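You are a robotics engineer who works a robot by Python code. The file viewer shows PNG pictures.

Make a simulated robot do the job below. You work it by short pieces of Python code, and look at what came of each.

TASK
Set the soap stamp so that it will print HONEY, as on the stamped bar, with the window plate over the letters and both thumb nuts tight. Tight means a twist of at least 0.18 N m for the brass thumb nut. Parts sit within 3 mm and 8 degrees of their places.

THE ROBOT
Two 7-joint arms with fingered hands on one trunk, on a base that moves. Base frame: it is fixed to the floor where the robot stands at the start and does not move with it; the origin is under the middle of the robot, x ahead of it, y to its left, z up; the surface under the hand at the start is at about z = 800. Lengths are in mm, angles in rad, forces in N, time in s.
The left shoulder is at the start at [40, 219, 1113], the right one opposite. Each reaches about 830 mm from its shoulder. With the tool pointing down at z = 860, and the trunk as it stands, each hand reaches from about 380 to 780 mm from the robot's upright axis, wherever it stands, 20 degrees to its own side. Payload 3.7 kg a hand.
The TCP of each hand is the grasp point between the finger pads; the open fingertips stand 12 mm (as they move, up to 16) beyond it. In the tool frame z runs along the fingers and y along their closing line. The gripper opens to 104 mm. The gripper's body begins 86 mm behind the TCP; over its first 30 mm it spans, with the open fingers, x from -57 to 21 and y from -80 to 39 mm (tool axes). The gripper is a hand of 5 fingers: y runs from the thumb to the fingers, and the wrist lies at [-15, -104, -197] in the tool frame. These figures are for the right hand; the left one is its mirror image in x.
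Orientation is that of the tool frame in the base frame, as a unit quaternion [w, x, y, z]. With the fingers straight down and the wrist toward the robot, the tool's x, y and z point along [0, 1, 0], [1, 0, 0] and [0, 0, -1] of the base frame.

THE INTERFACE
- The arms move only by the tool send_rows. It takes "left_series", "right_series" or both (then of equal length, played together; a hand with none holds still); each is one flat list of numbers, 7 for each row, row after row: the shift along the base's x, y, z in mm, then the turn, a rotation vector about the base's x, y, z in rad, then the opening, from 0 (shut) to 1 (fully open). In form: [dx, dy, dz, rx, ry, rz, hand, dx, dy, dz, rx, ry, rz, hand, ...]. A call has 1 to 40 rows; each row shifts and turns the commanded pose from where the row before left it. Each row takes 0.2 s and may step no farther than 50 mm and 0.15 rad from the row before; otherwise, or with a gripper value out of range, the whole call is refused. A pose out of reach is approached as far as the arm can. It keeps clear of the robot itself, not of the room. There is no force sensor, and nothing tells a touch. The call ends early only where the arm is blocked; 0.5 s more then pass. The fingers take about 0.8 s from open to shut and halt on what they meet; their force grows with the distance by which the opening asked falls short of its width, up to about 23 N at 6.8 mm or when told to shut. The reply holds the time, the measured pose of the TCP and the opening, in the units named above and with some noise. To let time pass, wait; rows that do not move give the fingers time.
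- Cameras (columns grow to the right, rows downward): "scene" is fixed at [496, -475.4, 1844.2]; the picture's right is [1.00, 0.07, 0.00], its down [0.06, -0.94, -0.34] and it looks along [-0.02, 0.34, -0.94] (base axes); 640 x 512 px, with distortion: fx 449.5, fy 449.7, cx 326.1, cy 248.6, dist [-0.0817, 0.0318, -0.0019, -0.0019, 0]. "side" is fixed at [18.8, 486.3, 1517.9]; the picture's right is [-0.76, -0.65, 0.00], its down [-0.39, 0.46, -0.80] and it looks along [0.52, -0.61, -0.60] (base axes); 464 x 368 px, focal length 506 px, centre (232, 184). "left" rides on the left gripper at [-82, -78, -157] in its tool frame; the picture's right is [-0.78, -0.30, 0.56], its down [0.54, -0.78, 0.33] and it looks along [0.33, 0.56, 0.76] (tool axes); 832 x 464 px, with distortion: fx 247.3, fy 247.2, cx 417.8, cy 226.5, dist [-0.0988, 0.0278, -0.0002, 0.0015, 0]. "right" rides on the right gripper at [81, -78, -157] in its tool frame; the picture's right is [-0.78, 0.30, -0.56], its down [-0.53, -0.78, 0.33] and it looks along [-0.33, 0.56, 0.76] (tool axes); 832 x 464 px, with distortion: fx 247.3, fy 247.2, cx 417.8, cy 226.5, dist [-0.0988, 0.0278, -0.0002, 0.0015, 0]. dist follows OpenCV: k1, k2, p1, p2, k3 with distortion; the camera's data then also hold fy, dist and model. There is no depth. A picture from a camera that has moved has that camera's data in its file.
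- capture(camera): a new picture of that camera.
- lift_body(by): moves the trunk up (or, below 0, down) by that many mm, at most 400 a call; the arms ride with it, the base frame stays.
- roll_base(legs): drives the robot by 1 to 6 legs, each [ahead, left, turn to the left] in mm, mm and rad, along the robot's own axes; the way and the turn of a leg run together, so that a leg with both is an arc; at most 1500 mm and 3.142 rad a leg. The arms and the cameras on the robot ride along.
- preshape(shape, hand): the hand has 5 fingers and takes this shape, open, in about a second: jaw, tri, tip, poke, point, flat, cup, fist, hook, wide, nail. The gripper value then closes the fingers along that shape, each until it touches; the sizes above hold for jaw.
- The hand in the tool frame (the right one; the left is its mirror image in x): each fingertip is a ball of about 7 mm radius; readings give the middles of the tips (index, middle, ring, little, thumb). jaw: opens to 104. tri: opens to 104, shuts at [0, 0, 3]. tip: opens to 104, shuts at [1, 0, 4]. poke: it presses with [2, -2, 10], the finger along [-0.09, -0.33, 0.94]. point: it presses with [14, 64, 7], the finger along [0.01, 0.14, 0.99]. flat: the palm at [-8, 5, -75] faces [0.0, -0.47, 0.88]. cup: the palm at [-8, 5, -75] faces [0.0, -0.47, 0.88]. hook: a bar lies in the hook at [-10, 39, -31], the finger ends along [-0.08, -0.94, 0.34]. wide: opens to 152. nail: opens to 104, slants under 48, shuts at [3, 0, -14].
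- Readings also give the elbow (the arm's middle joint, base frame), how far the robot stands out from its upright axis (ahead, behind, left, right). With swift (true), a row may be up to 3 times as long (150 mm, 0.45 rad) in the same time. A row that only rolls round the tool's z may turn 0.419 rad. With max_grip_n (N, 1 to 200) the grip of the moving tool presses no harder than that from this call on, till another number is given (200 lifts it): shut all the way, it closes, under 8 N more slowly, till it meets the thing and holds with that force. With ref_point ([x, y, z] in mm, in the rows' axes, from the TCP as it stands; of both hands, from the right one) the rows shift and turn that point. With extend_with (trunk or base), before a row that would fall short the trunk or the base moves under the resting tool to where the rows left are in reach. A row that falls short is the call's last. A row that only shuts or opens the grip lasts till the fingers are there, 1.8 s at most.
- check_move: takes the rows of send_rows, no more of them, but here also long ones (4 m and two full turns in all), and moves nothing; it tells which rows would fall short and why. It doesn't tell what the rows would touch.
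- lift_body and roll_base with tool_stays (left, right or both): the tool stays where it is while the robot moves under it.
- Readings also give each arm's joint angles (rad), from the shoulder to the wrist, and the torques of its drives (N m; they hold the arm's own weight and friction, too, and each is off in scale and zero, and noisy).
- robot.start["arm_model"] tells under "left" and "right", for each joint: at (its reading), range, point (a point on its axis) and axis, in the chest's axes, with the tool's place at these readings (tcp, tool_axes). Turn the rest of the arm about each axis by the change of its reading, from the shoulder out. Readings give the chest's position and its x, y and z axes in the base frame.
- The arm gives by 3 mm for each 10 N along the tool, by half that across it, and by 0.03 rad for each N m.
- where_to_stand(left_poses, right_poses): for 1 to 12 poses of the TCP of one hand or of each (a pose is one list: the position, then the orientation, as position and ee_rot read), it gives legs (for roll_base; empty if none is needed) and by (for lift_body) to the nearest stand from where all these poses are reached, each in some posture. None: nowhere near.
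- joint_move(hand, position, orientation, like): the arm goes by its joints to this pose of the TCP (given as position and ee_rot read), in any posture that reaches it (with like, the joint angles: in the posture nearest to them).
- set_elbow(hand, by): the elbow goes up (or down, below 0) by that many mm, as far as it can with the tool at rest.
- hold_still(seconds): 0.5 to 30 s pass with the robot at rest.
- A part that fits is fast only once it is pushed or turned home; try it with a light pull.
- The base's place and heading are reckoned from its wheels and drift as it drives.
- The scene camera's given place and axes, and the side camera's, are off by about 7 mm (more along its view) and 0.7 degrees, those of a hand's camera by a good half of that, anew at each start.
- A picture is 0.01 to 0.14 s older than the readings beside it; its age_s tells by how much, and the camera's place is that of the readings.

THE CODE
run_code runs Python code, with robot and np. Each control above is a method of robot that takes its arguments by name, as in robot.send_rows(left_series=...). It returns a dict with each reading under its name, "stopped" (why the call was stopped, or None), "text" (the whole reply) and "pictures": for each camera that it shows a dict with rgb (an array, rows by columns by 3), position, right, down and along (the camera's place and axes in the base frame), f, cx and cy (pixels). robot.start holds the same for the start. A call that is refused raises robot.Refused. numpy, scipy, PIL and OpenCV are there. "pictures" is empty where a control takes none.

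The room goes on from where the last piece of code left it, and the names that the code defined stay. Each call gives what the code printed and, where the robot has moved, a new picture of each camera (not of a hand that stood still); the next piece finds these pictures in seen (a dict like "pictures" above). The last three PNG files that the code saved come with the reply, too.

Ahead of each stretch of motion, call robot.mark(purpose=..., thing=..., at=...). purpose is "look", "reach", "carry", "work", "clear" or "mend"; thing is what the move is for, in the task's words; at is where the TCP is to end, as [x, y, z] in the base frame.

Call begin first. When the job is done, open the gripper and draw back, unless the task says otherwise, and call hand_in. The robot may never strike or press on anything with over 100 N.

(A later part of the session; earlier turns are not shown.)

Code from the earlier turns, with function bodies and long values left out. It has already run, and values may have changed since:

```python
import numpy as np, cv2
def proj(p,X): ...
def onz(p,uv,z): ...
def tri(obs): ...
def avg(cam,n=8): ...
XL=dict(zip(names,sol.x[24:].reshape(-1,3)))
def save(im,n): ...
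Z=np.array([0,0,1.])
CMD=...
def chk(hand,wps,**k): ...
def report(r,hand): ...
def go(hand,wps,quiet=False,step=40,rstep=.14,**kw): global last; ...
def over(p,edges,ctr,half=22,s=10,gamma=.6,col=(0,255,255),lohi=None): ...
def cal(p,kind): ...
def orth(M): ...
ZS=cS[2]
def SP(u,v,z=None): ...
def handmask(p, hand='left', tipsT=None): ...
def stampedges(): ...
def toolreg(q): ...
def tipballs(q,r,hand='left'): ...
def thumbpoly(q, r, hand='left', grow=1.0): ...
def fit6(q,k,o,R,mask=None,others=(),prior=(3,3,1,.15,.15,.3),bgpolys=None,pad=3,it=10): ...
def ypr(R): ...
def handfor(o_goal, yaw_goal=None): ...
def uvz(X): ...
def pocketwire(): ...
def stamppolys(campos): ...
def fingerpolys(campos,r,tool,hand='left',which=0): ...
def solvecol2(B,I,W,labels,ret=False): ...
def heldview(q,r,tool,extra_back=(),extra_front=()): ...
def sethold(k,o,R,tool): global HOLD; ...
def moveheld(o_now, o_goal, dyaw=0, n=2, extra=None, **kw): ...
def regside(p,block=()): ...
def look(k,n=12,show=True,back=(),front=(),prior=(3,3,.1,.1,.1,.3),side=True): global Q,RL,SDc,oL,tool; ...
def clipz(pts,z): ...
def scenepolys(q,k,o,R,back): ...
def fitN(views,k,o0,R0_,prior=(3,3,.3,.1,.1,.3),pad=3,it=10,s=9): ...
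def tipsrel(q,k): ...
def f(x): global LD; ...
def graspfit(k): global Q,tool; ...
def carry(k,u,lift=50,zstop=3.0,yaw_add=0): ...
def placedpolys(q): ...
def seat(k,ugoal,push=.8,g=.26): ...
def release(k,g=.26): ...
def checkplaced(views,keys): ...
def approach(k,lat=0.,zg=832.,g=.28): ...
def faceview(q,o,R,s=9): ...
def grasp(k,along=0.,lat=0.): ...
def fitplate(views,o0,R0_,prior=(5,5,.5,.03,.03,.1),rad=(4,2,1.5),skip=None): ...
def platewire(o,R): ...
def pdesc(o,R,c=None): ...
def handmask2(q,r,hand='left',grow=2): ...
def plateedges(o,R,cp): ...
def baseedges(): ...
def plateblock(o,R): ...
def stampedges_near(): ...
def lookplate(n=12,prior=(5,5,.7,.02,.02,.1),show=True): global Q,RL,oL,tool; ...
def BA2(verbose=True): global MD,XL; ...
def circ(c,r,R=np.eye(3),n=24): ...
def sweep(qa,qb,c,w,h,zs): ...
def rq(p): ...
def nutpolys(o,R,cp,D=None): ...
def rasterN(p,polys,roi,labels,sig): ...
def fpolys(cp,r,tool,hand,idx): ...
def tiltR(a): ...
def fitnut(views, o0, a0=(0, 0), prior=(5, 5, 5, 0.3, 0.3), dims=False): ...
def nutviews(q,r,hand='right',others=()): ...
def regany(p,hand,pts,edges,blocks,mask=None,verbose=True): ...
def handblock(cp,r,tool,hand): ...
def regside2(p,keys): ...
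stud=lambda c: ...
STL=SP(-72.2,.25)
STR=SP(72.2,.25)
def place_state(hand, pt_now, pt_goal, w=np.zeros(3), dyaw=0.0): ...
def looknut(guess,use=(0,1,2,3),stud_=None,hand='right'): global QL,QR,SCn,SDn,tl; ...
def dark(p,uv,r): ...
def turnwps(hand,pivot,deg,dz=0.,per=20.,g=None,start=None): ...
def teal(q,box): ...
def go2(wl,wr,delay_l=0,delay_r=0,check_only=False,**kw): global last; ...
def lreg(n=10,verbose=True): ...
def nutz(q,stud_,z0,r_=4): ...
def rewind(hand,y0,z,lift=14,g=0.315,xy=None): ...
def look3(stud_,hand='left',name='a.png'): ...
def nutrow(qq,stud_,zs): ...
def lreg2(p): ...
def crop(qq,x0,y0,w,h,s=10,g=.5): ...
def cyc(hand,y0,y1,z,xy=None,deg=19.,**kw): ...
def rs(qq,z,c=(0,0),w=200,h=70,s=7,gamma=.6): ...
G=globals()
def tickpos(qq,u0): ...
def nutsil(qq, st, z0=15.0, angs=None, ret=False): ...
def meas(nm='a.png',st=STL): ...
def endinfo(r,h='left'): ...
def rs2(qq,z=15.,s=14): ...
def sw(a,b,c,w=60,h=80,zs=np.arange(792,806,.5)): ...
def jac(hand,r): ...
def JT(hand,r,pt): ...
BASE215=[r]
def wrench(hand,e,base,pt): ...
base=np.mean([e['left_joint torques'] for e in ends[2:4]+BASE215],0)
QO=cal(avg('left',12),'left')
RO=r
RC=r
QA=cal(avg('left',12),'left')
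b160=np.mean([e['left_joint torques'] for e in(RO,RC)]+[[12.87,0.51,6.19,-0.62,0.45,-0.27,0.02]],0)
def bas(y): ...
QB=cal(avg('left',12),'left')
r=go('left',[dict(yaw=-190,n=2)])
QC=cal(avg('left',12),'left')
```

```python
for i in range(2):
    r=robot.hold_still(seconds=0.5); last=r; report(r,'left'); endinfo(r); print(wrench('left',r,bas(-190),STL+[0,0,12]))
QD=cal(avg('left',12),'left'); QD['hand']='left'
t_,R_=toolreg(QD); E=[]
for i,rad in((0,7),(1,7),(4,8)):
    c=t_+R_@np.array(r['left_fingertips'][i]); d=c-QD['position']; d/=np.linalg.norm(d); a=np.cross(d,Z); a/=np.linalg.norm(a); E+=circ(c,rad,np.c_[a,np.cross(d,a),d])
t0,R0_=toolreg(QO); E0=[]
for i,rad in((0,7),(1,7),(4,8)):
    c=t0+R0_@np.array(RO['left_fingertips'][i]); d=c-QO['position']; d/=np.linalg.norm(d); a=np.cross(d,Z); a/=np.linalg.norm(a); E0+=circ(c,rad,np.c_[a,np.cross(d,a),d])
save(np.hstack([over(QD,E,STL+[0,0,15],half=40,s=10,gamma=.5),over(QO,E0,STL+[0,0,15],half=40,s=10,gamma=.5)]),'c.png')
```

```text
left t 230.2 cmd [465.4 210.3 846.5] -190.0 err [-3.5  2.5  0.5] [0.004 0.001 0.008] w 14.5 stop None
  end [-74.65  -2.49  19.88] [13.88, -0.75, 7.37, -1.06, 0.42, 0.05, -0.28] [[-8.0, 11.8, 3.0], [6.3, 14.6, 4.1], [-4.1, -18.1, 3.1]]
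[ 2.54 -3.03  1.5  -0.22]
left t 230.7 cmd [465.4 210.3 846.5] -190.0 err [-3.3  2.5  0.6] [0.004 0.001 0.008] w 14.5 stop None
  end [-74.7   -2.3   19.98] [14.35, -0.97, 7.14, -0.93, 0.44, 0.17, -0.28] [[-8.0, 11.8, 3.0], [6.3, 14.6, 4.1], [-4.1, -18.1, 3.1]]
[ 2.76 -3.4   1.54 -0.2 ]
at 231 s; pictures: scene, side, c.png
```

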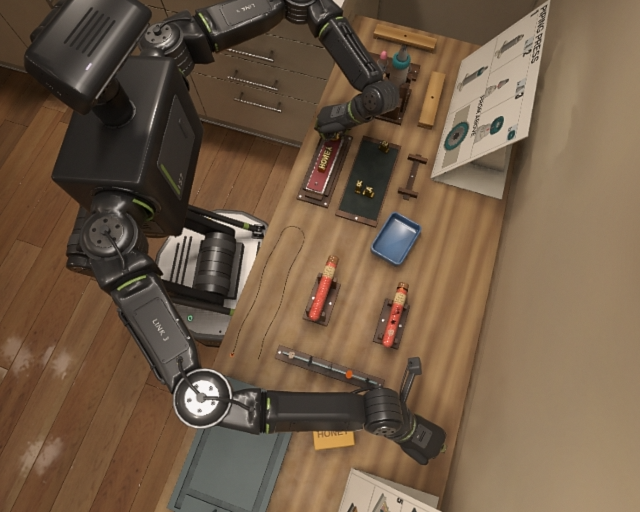

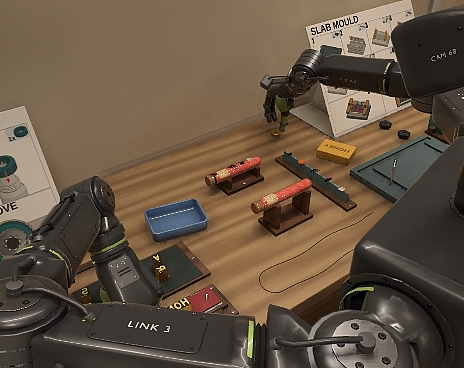

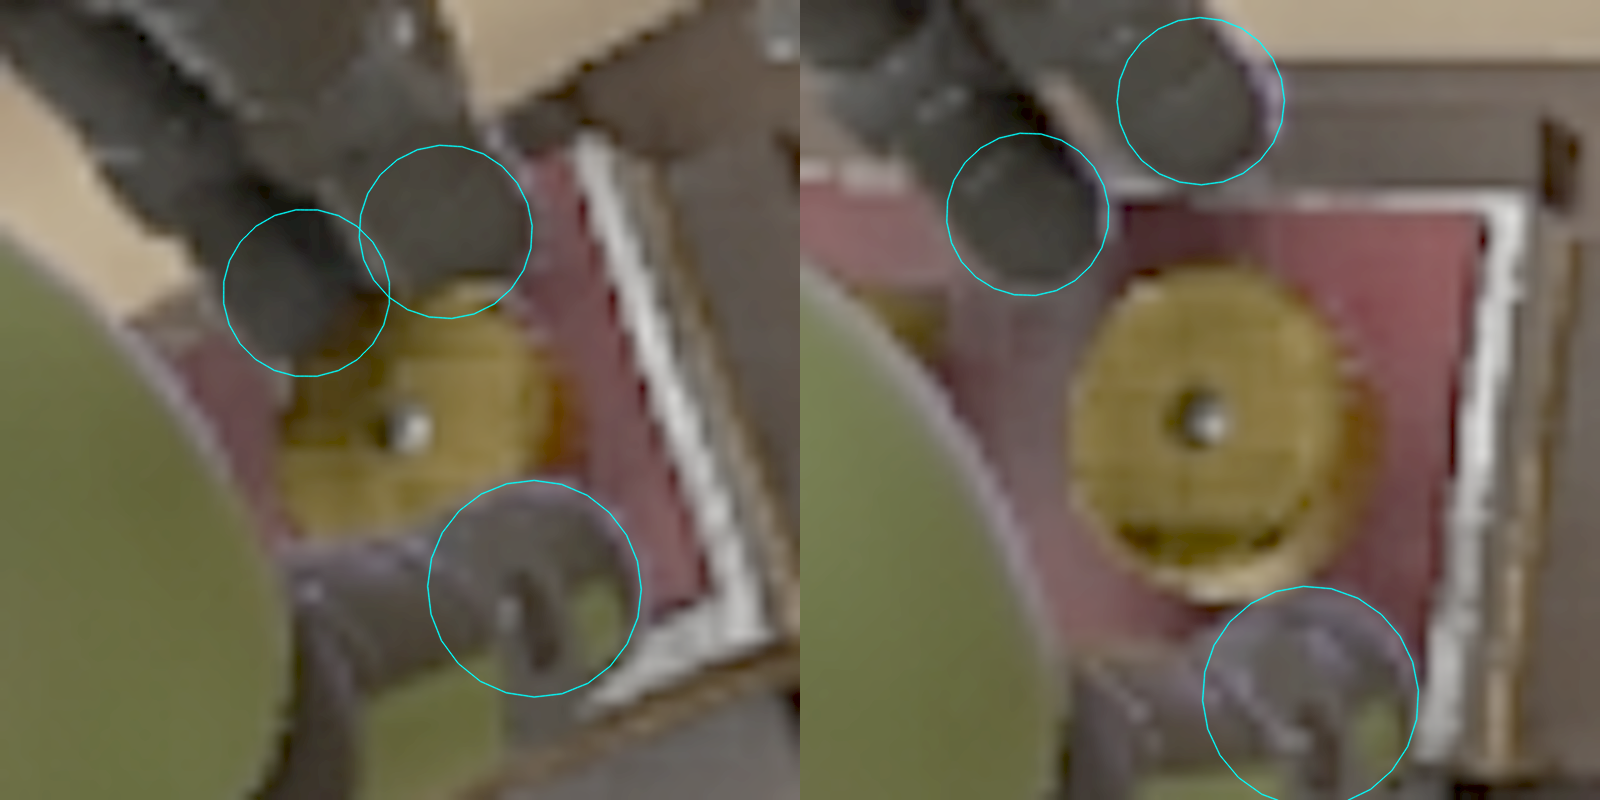

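```python
r=go('left',[dict(g=0,n=2)],max_grip_n=200); endinfo(r); print(wrench('left',r,bas(-190),STL+[0,0,12])); print(r['text'][:400])
QE=cal(avg('left',12),'left')
save(np.hstack([crop(qq,400,225,85,95) for qq in(QD,QE)]),'c.png')
```

```text
left t 231.1 cmd [465.4 210.3 846.5] -190.0 err [-3.3  2.6  0.6] [ 0.006 -0.     0.008] w 14.5 stop None
  end [-74.79  -2.32  19.98] [14.09, -1.03, 7.25, -1.02, 0.57, 0.17, -0.33] [[-8.0, 11.8, 3.0], [6.3, 14.6, 4.1], [-2.9, -17.6, 3.3]]
[ 2.49 -3.73  1.49 -0.24]
t: 231.1
left_position: [462.1, 212.9, 847.1]
left_ee_rot: [0.002, -0.646, 0.764, 0.002]
left_gripper_width: 14.5
left_shape: tri
left_fingertips: [[-8.0, 11.8, 3.0], [6.3, 14.6, 4.1], [25.0, -4.6, -66.2], [36.4, -5.4, -71.1], [-2.9, -17.6, 3.3]]
left_joint angles: [1.625, 0.628, -1.841, 1.536, 2.046, -1.822, -2.407]
left_joint torques: [14.09, -1.03, 7.25, -1.02, 0.57, 0.17, -0.33]
left_elbow: [3
at 231 s; pictures: scene, side, c.png
```

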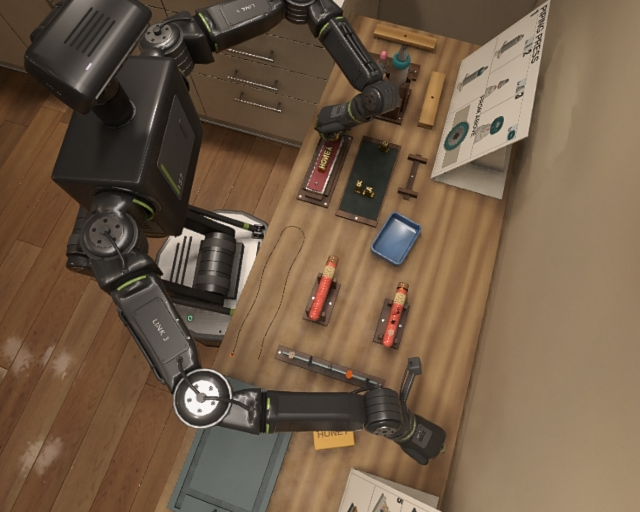

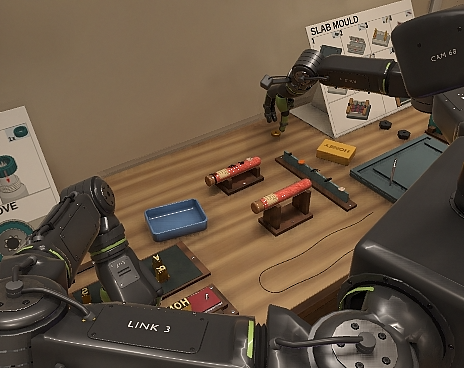

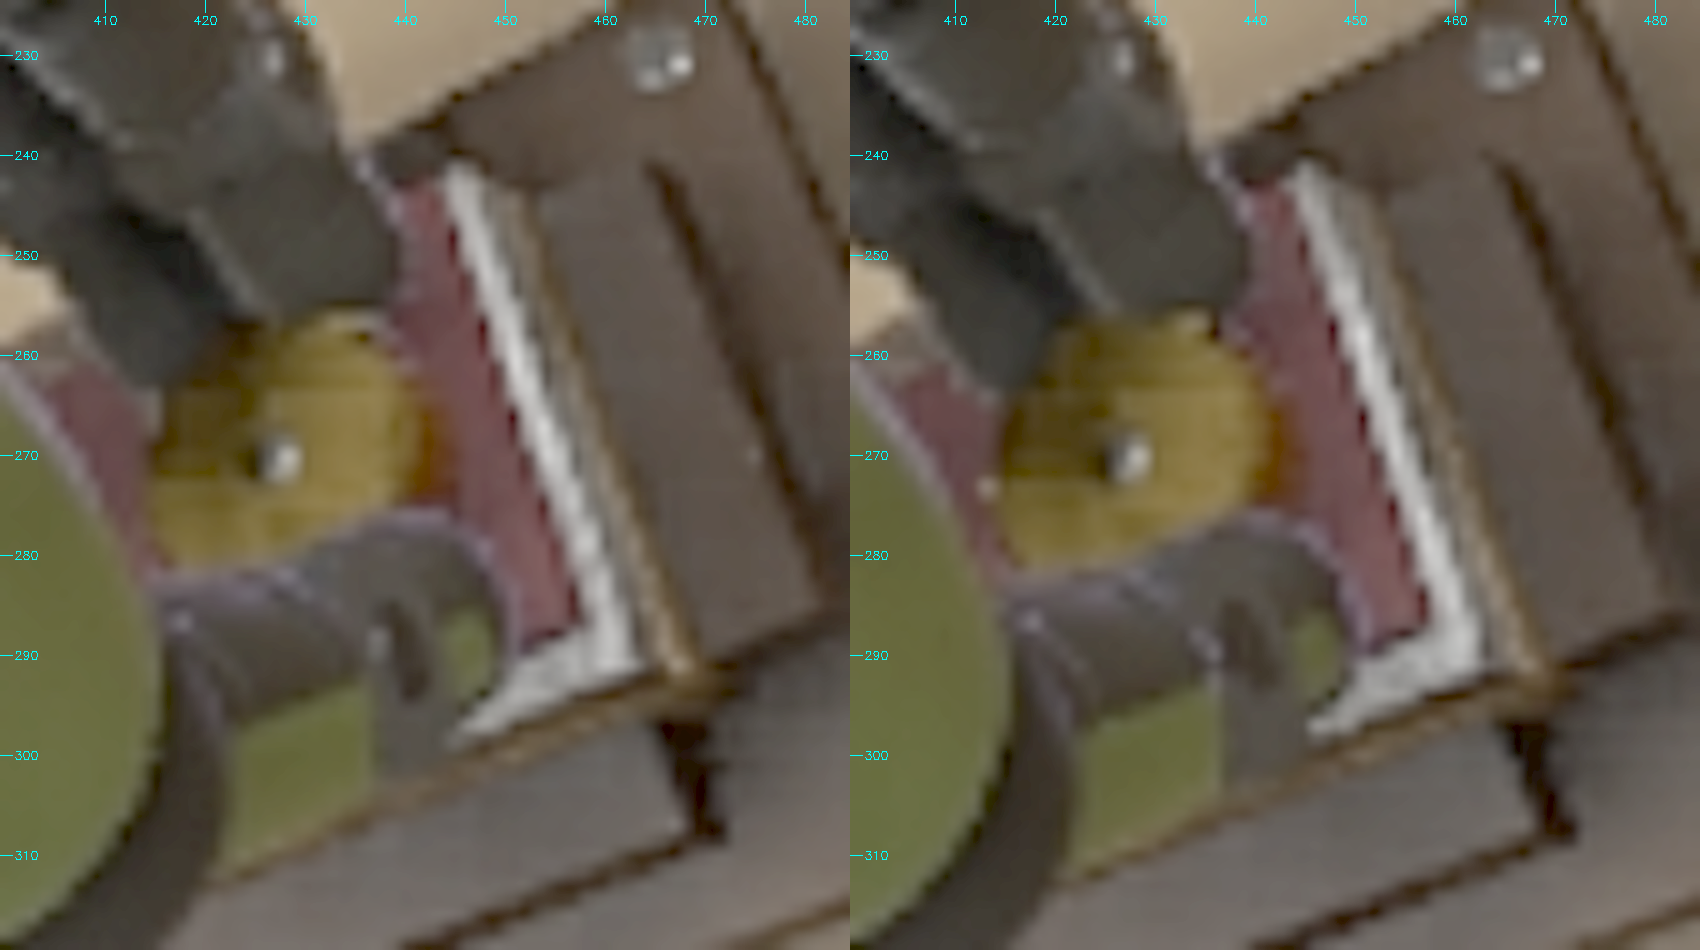

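```python
loaded=np.array([[13.88,-0.75,7.37,-1.06,0.42,0.05,-0.28],[14.35,-0.97,7.14,-0.93,0.44,0.17,-0.28],[14.09,-1.03,7.25,-1.02,0.57,0.17,-0.33]]).mean(0)
r=go('left',[dict(g=0.33,n=1)]); endinfo(r); U190=np.array(r['left_joint torques'])
e=dict(r); e['left_joint torques']=loaded; print('last load against this unloaded reading',wrench('left',e,U190,STL+[0,0,12]), 'unloaded vs model',wrench('left',r,bas(-190),STL+[0,0,12]))
r=go('left',[dict(yaw=-162,n=2),dict(n=1),dict(g=0,n=1),dict(n=2)]); endinfo(r); print(wrench('left',r,bas(-162),STL+[0,0,12]))
QA=cal(avg('left',12),'left')
save(np.hstack([crop(qq,400,225,85,95) for qq in(QO,QA)]),'c.png')
```

```text
left t 232.4 cmd [465.4 210.3 846.5] -190.0 err [-1.3 -1.8  0.6] [ 0.003 -0.003 -0.002] w 35.0 stop None
  end [-70.99   0.66  19.98] [13.25, 0.73, 5.98, -0.99, 0.37, -0.53, -0.03] [[-8.3, 24.3, 3.7], [7.6, 23.9, 3.8], [-0.8, -25.8, 3.1]]
last load against this unloaded reading [ 2.18 -3.24  0.92 -0.16] unloaded vs model [ 0.41 -0.18  0.59 -0.05]
left t 234.8 cmd [465.4 210.3 846.5] -162.0 err [-2.  -1.5  0.2] [ 0.  0. -0.] w 16.2 stop None
  end [-71.11  -0.09  19.58] [13.03, 0.35, 6.16, -0.91, 0.34, -0.45, 0.09] [[-8.6, 12.7, 3.7], [8.0, 12.5, 3.7], [0.6, -18.8, 2.5]]
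[-0.13  0.59 -0.25  0.07]
at 235 s; pictures: scene, left, side, c.png
```

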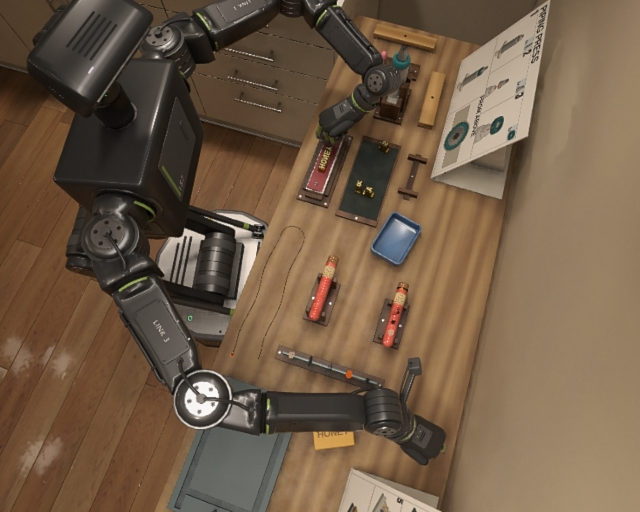

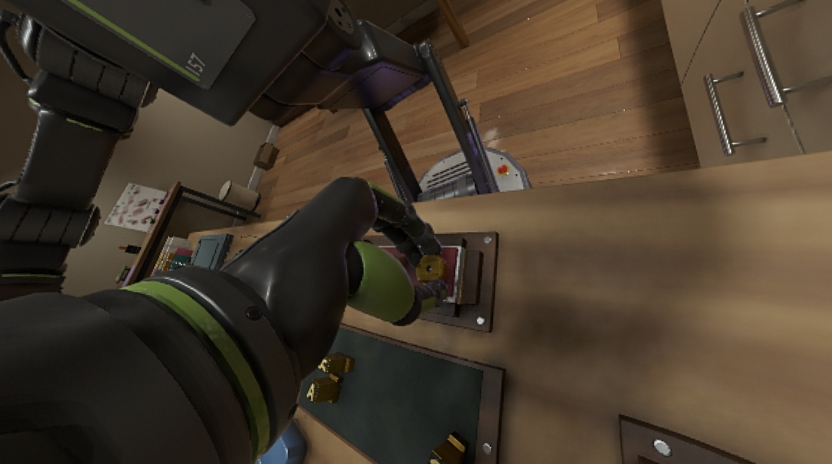

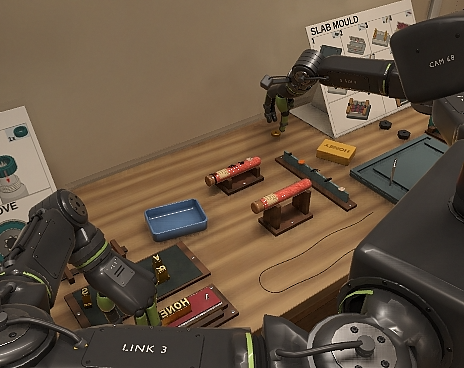

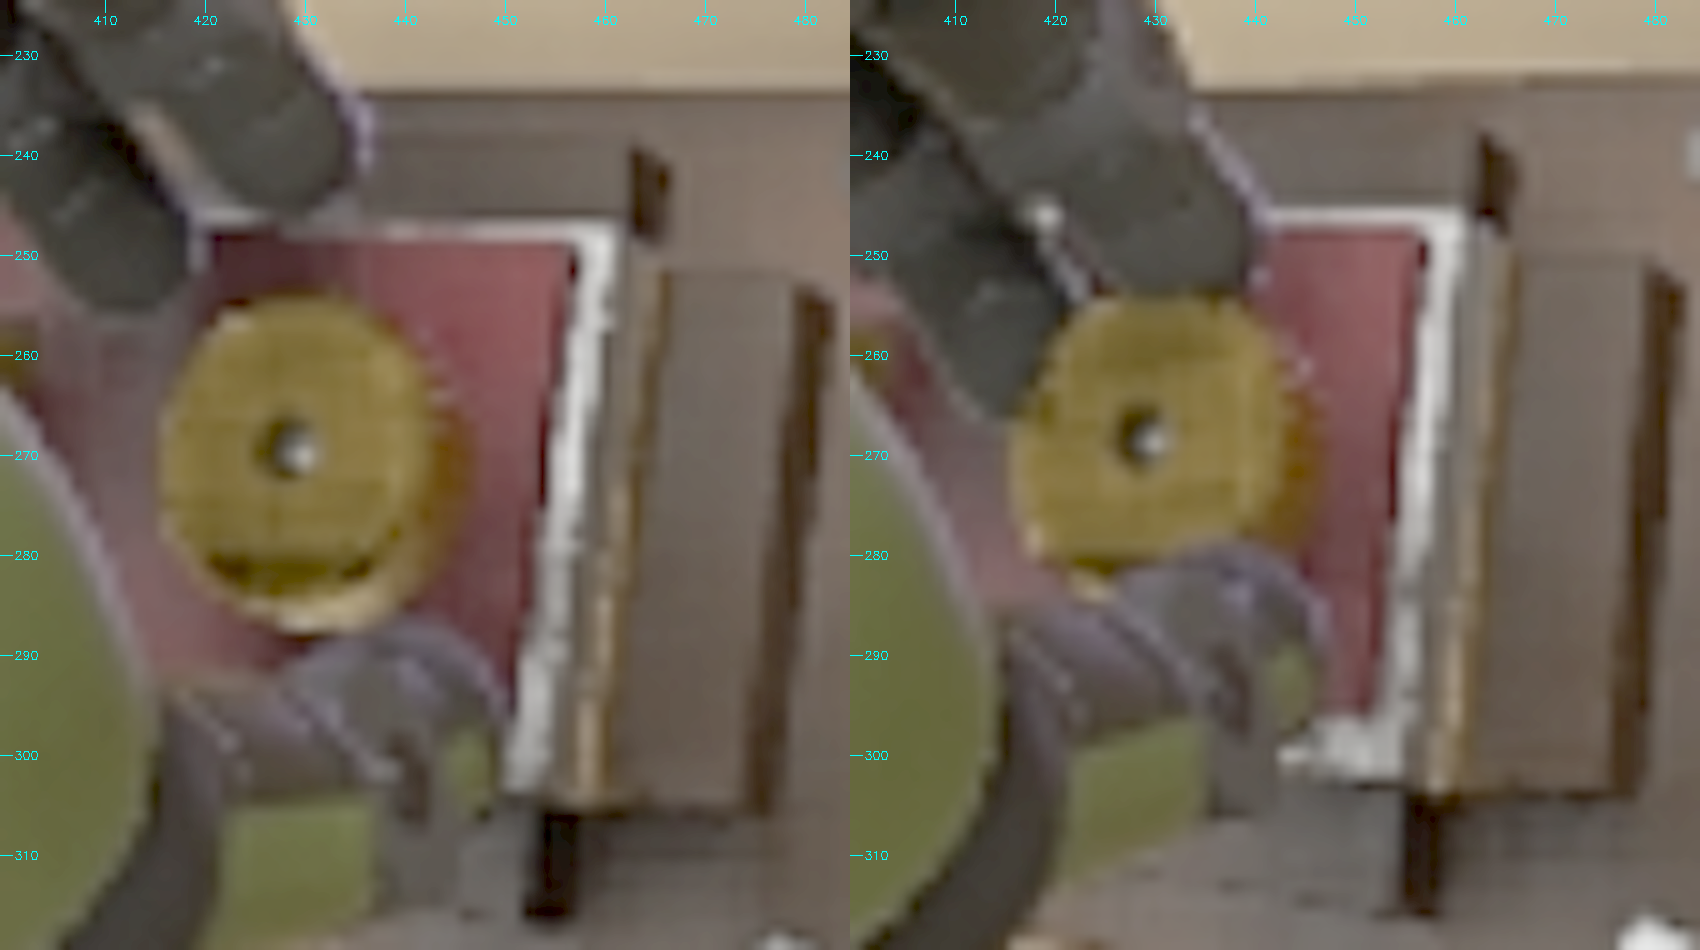

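```python
r=go('left',[dict(yaw=-183,d=[0.2,-2.5,-0.4],n=3),dict(n=2)]); endinfo(r); print(wrench('left',r,bas(-183),STL+[0,0,12]))
QB=cal(avg('left',12),'left')
save(np.hstack([crop(qq,400,225,85,95) for qq in(QA,QB)]),'c.png')
```

```text
left t 236.3 cmd [465.6 207.8 846.1] -183.0 err [-1.8  0.   0.3] [0.003 0.003 0.004] w 13.6 stop None
  end [-70.24   0.53  19.28] [14.14, 0.64, 6.08, -1.38, 0.08, -0.52, -0.13] [[-8.0, 15.5, 4.1], [7.9, 9.4, 3.1], [-7.3, -18.6, 3.0]]
[ 2.04  0.56  1.21 -0.19]
at 236 s; pictures: scene, left, side, c.png
```

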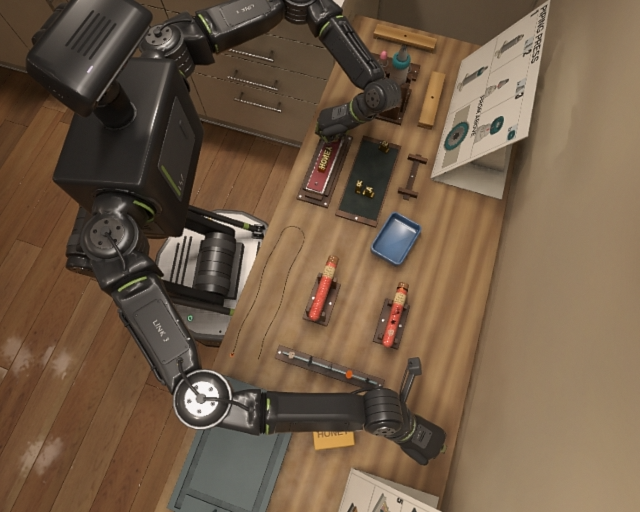

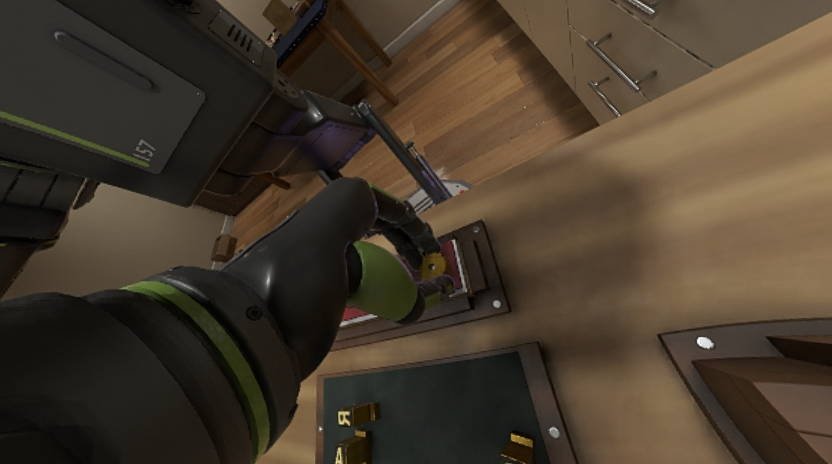

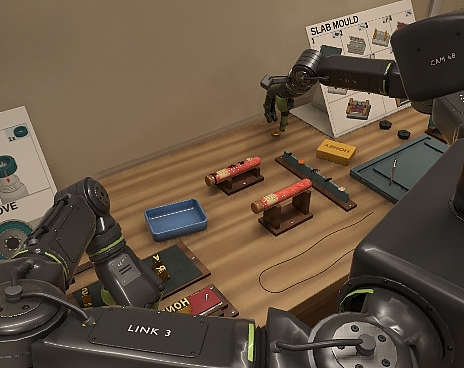

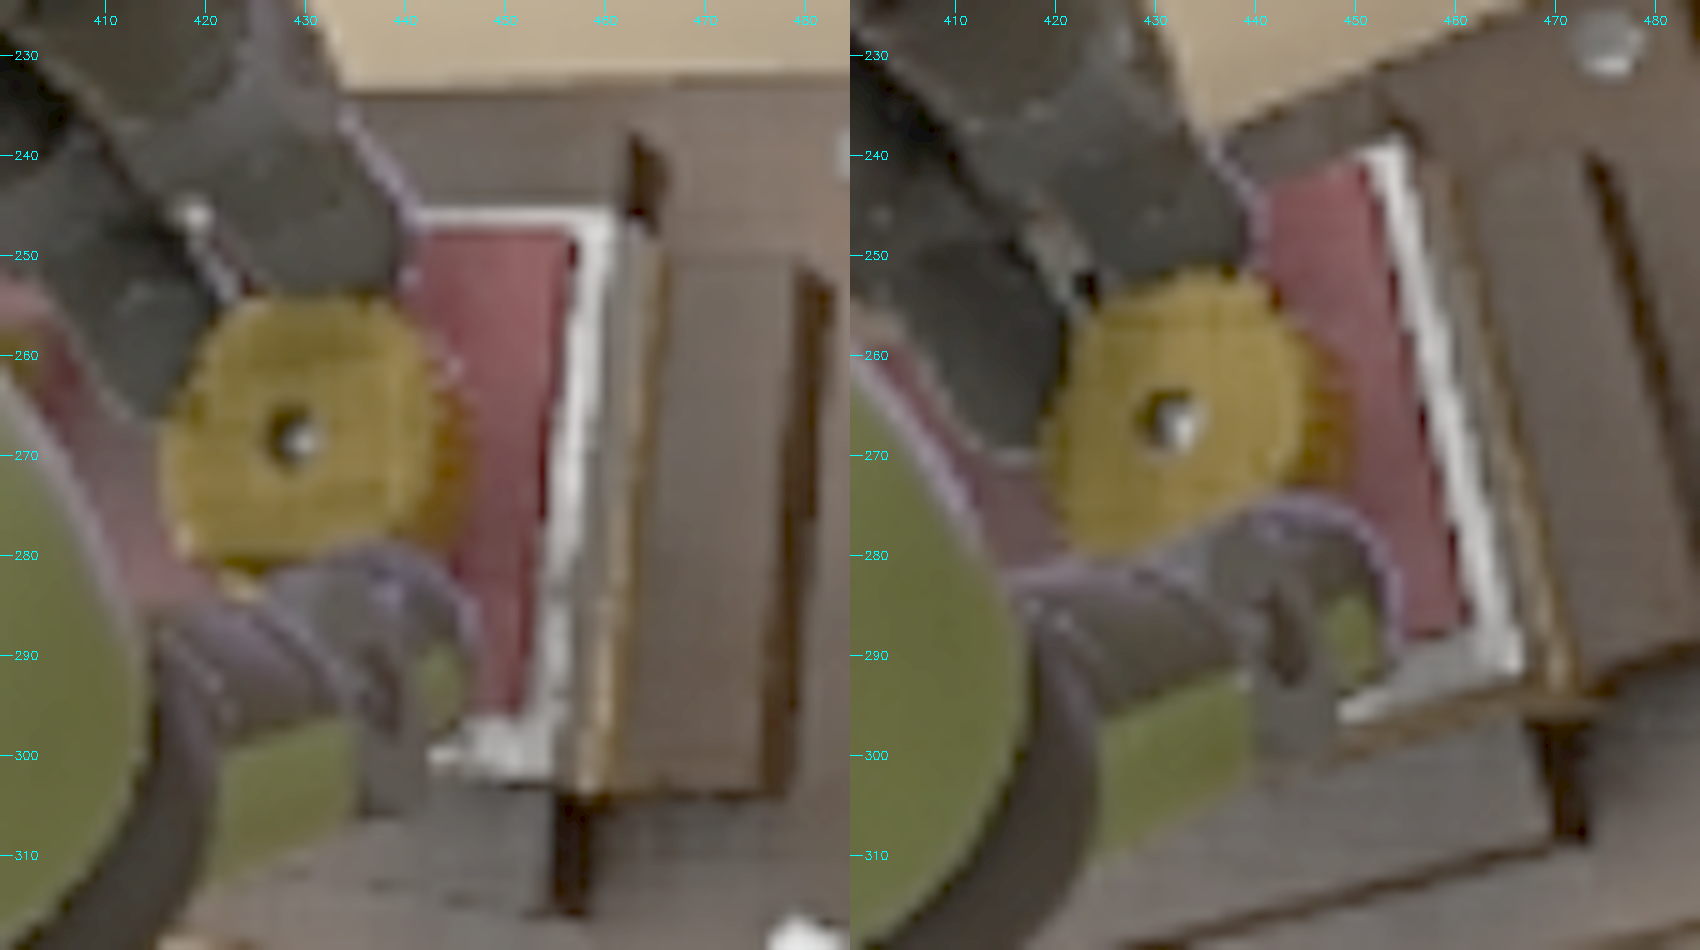

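```python
r=go('left',[dict(yaw=-195,d=[-0.3,-1.6,0],n=2),dict(n=2)]); endinfo(r); print(wrench('left',r,bas(-195),STL+[0,0,12]))
QC=cal(avg('left',12),'left')
save(np.hstack([crop(qq,400,225,85,95) for qq in(QB,QC)]),'c.png')
```

```text
left t 237.6 cmd [465.3 206.2 846.1] -195.0 err [-7.  -1.4  5. ] [-0.002  0.006  0.002] w 2.7 stop None
  end [-66.03  -4.11  23.98] [13.58, 0.76, 5.26, -4.63, -2.75, 1.02, -0.03] [[-10.0, 10.2, 3.8], [9.6, 6.3, 4.6], [7.6, 3.3, -3.4]]
[13.5   2.81 -7.27 -0.05]
at 238 s; pictures: scene, left, side, c.png
```

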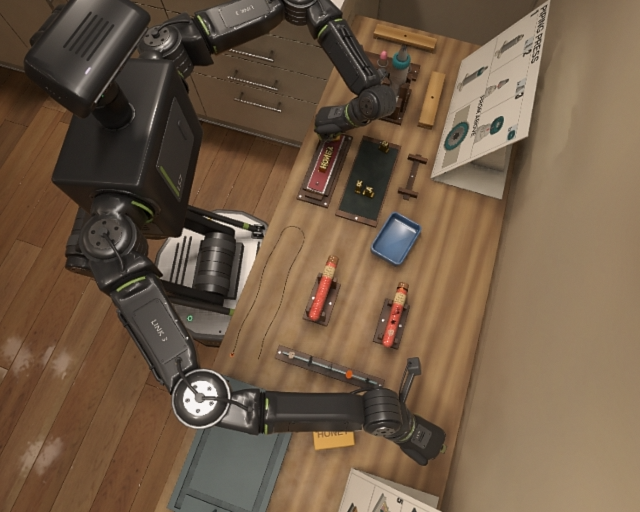

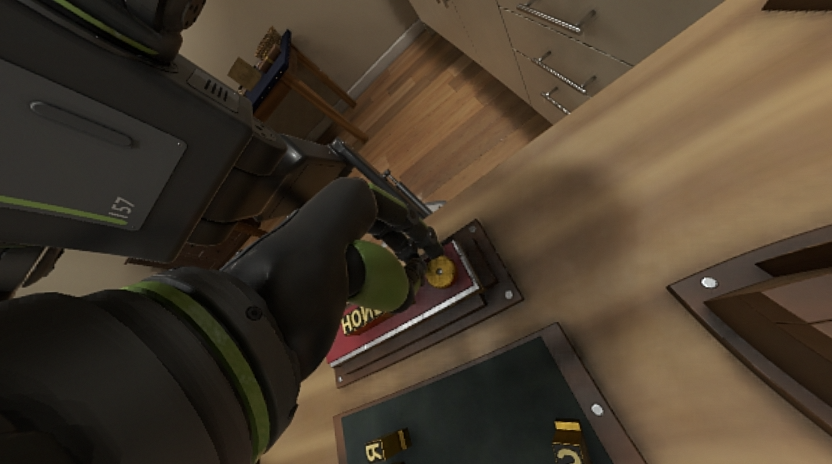

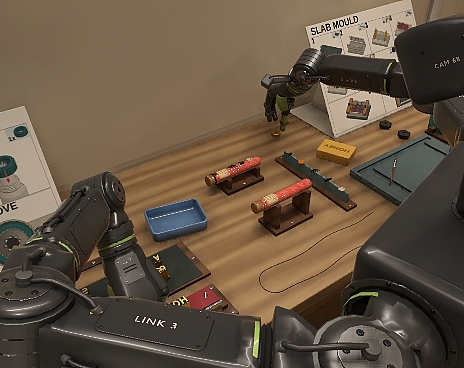

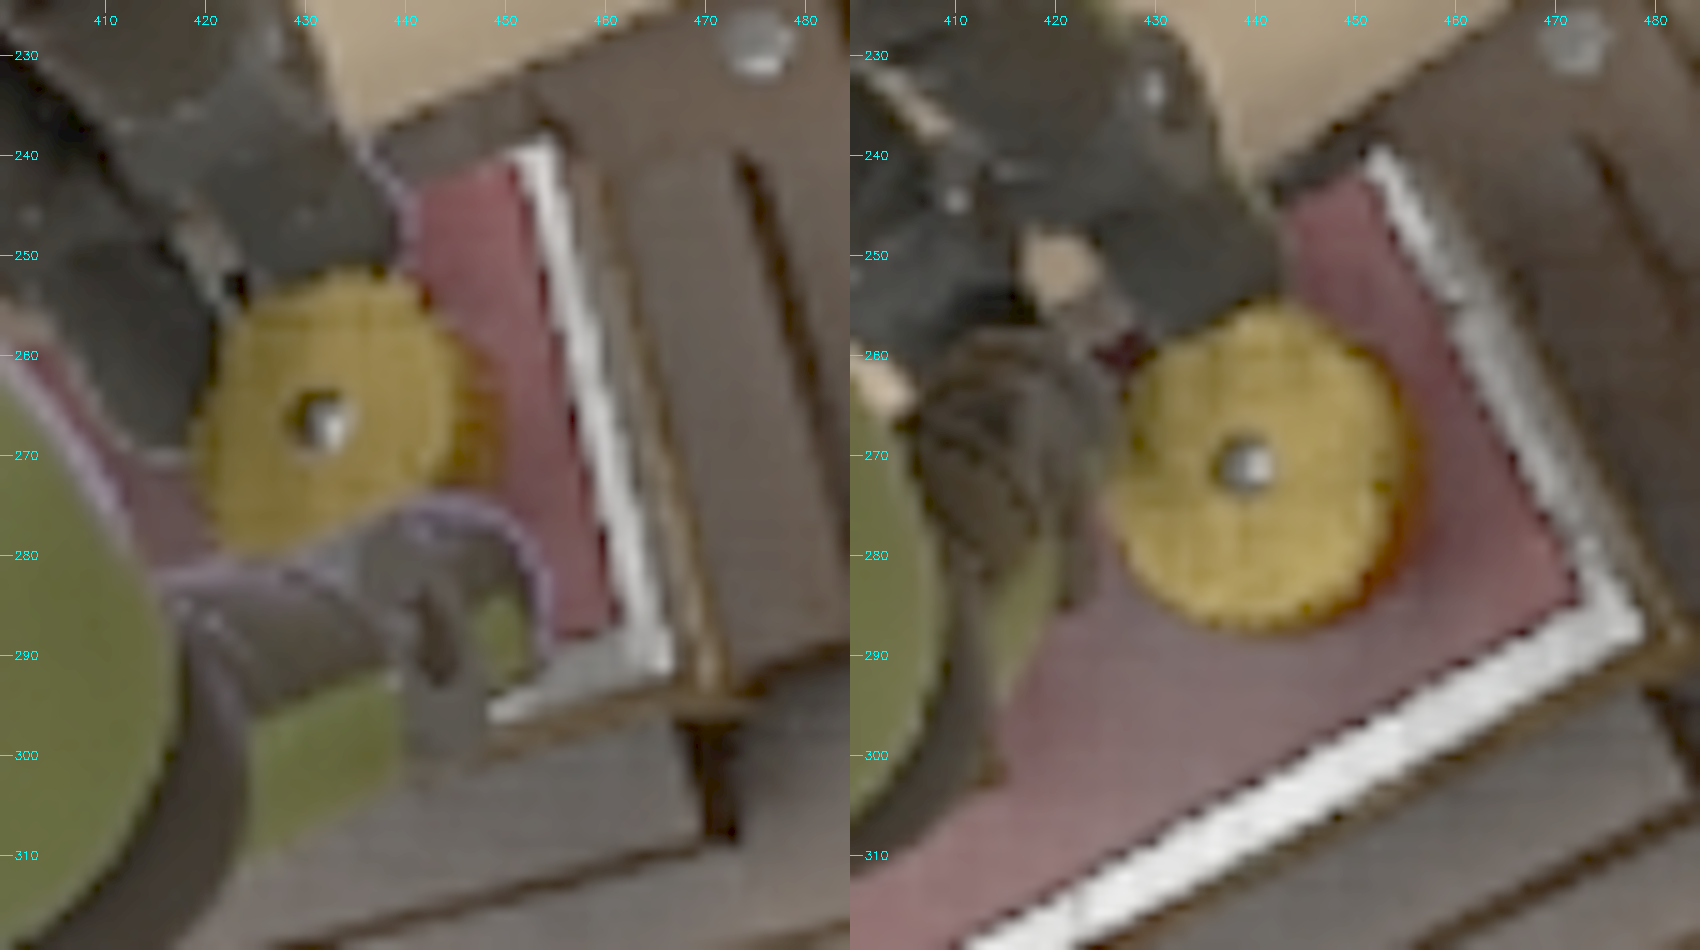

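```python
print(wrench('left',BASE215[0],base,STL+[0,0,12]))
```

```text
[ 0.81 -0.52  1.81  0.01]
at 238 s; pictures: none, as the robot has not moved
```

```python
pl=CMD['left']['p']
robot.mark(purpose='clear',thing='brass thumb nut',at=[470,385,955])
w=[dict(g=0.37,n=1),dict(p=pl+[0,3,25],yaw=-190,n=1),dict(p=pl+[0,12,55],yaw=-174,n=2),dict(p=[470,385,955],yaw=-65,g=.4)]
chk('left',w)
r=go('left',w)
qr=rq(avg('right',16)); t_,R_=toolreg(qr); uv=dark(qr,proj(qr,XL['nut2']),5); X=np.ravel(onz(qr,uv,808.1)); print('nut2',X.round(1),'tool',t_.round(1),'reading',r['right_position'],(R_.T@(X-t_)).round(1))
Lk2=lreg(14); sd=cal(avg('side',8),'side'); sc=cal(avg('scene',10),'scene')
save(np.hstack([over(Lk2,[],SP(-20,0,ZS+10),half=(40,55),s=7,gamma=.6),over(sd,[],SP(0,0,ZS+10),half=(55,55),s=7,gamma=.6),over(sc,[],SP(0,0,ZS+10),half=(35,55),s=7,gamma=.6)]),'a.png')
```

```text
18 every row is in reach
left t 243.0 cmd [470. 385. 955.] -65.0 err [-2.9  0.6  0.4] [ 0.     0.    -0.003] w 39.5 stop None
nut2 [ 691.9 -492.4  808.1] tool [ 691.5 -491.5  839.7] reading [691.8, -491.3, 839.7] [-0.7  0.7 31.6]
reg [ 0.01 -0.06 -0.41] [-0.0024 -0.0019 -0.001 ] {'sb_nl': 0.4, 'sb_nr': 0.8, 'sb_fl': 0.6, 'sb_fr': 1.9, 'mat_l': 0.5, 'mat_r': 0.6, 'rest': 0.4} 41 edge rms 0.53
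at 243 s; pictures: scene, left, side, a.png
```

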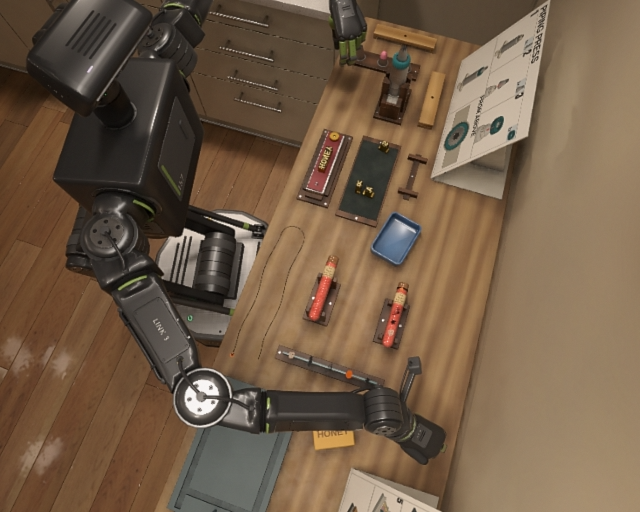

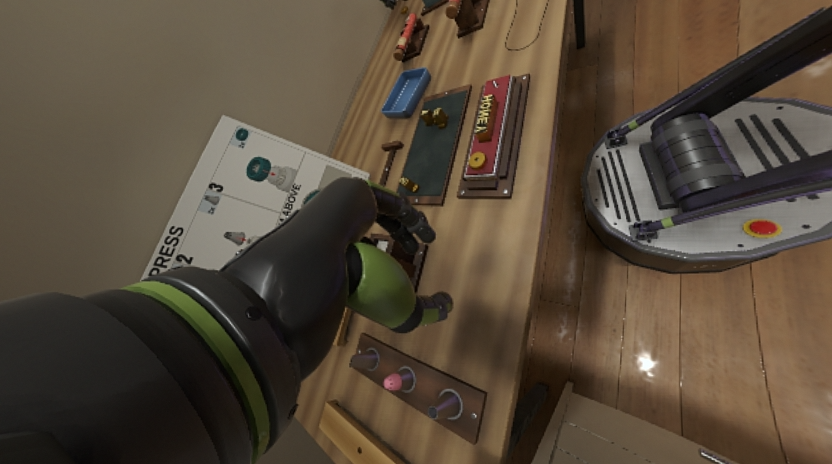

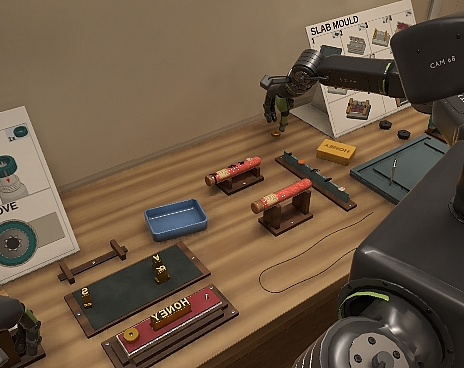

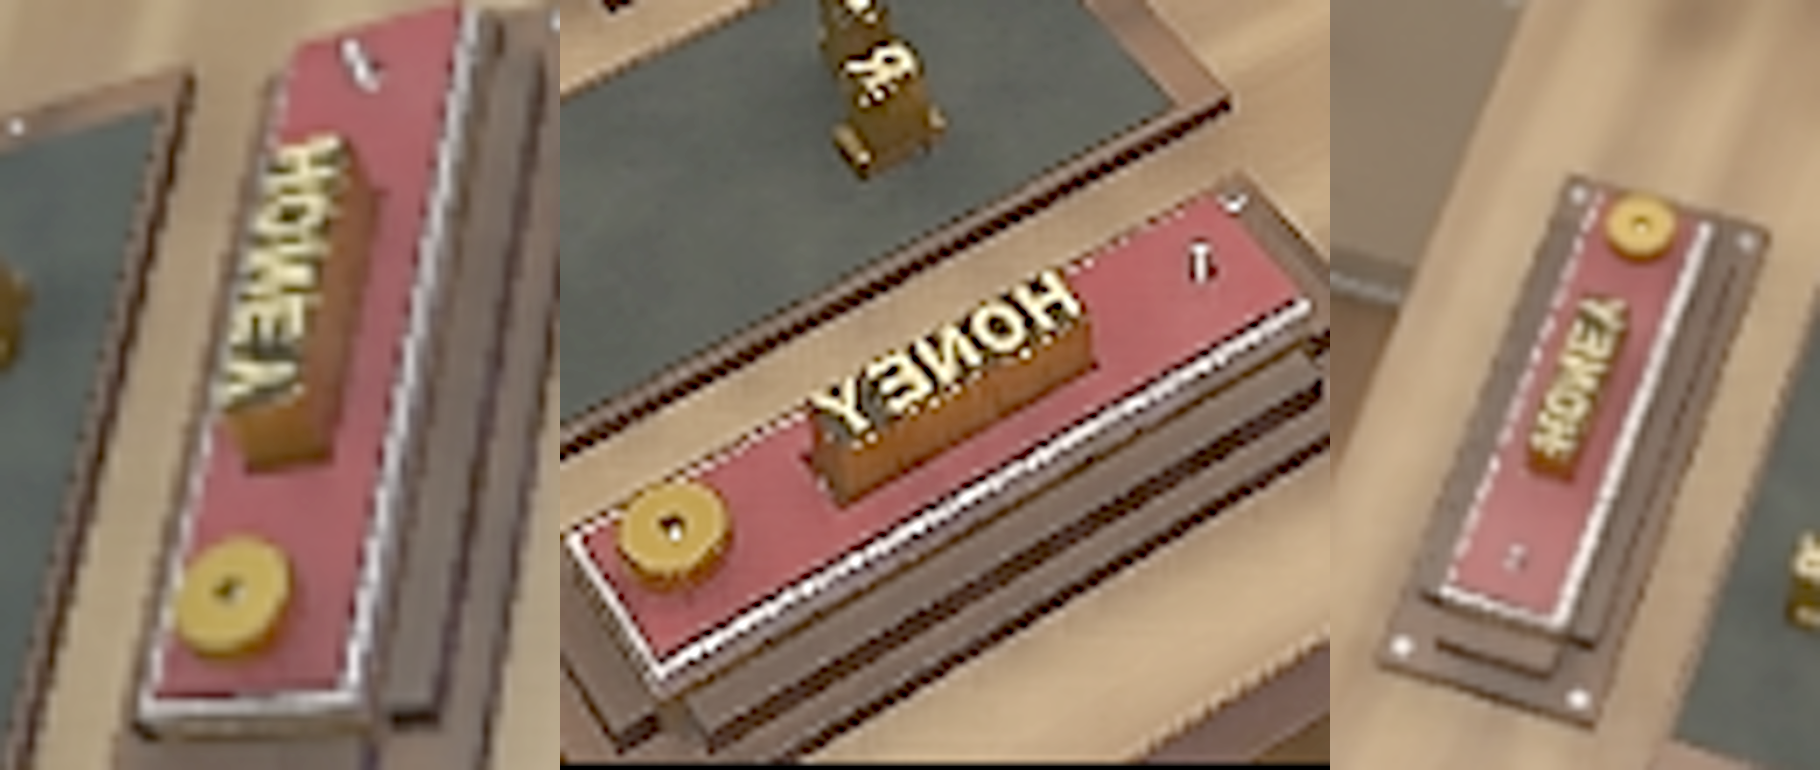

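```python
SD0,SC0=sd,sc
hs=[(c,dark(c,proj(c,STL+[0,0,15.5]),r_)) for c,r_ in((Lk2,3),(sd,2),(sc,2))]
X,e=tri(hs); print('nut1 hole',uvz(X),e)
W=circ(STR+[0,0,14.5],2.5)+circ(STR+[0,0,4.6],3.4)+circ(STL+[0,0,15.6],2.4)+circ(STL+[0,0,15.6],12.5)
im=np.vstack([np.hstack([over(c,E,st+[0,0,10],half=14,s=14,gamma=.7) for c in(Lk2,sd,sc) ]) for st,E in((STR,[]),(STR,W),(STL,W))]); save(im,'a.png')
# right stud in the left camera's near views
for nm in('Q5','Q10','Q11'):
    qq=G[nm]; print(nm,tickpos(qq,35.4))
```

```text
nut1 hole [-73.37   0.46  18.  ] [array([-0.3,  0. ]), array([0.2, 0.2]), array([ 0. , -0.1])]
Q5 34.561664969396695
Q10 35.68962335012033
Q11 35.66116866122908
at 243 s; pictures: a.png
```

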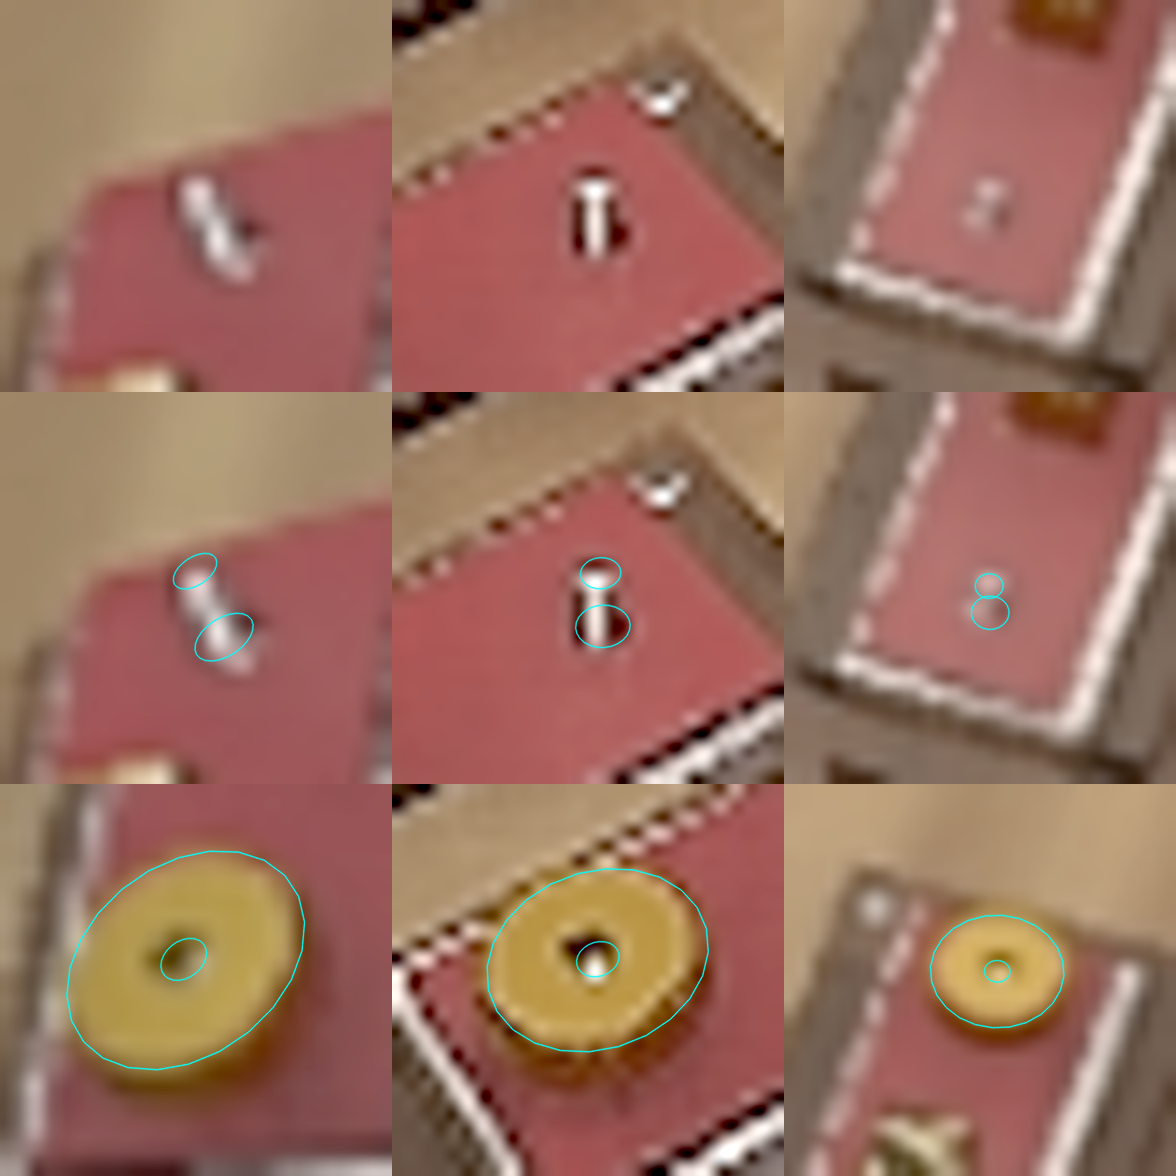

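```python
tg=np.array([693.2,-492.1,812.4])
robot.mark(purpose='reach',thing='brass thumb nut',at=[float(x) for x in tg])
r=go('right',[dict(p=tg+[0,0,8],n=2),dict(p=tg,g=0.35,n=2)]); print(r['right_position'],r['right_joint torques'])
qr=rq(avg('right',12)); t_,R_=toolreg(qr); uv=dark(qr,proj(qr,np.array([691.9,-492.4,808.1])),5); X=np.ravel(onz(qr,uv,808.1)); print('nut2',X.round(1),'tool',t_.round(1),(R_.T@(X-t_)).round(1))
save(over(qr,[],X,half=45,s=8,gamma=.6),'a.png')
```

```text
right t 244.9 cmd [ 693.2 -492.1  812.4] -25.0 err [-1.2 -1.   1.6] [0.002 0.001 0.002] w 35.8 stop None
[692.0, -493.1, 814.0] [13.95, 2.91, 5.93, -0.18, -0.38, -0.81, -0.04]
nut2 [ 692.7 -492.9  808.1] tool [ 692.7 -493.8  814.2] [ 0.9 -0.3  6.1]
at 245 s; pictures: scene, right, side, a.png
```

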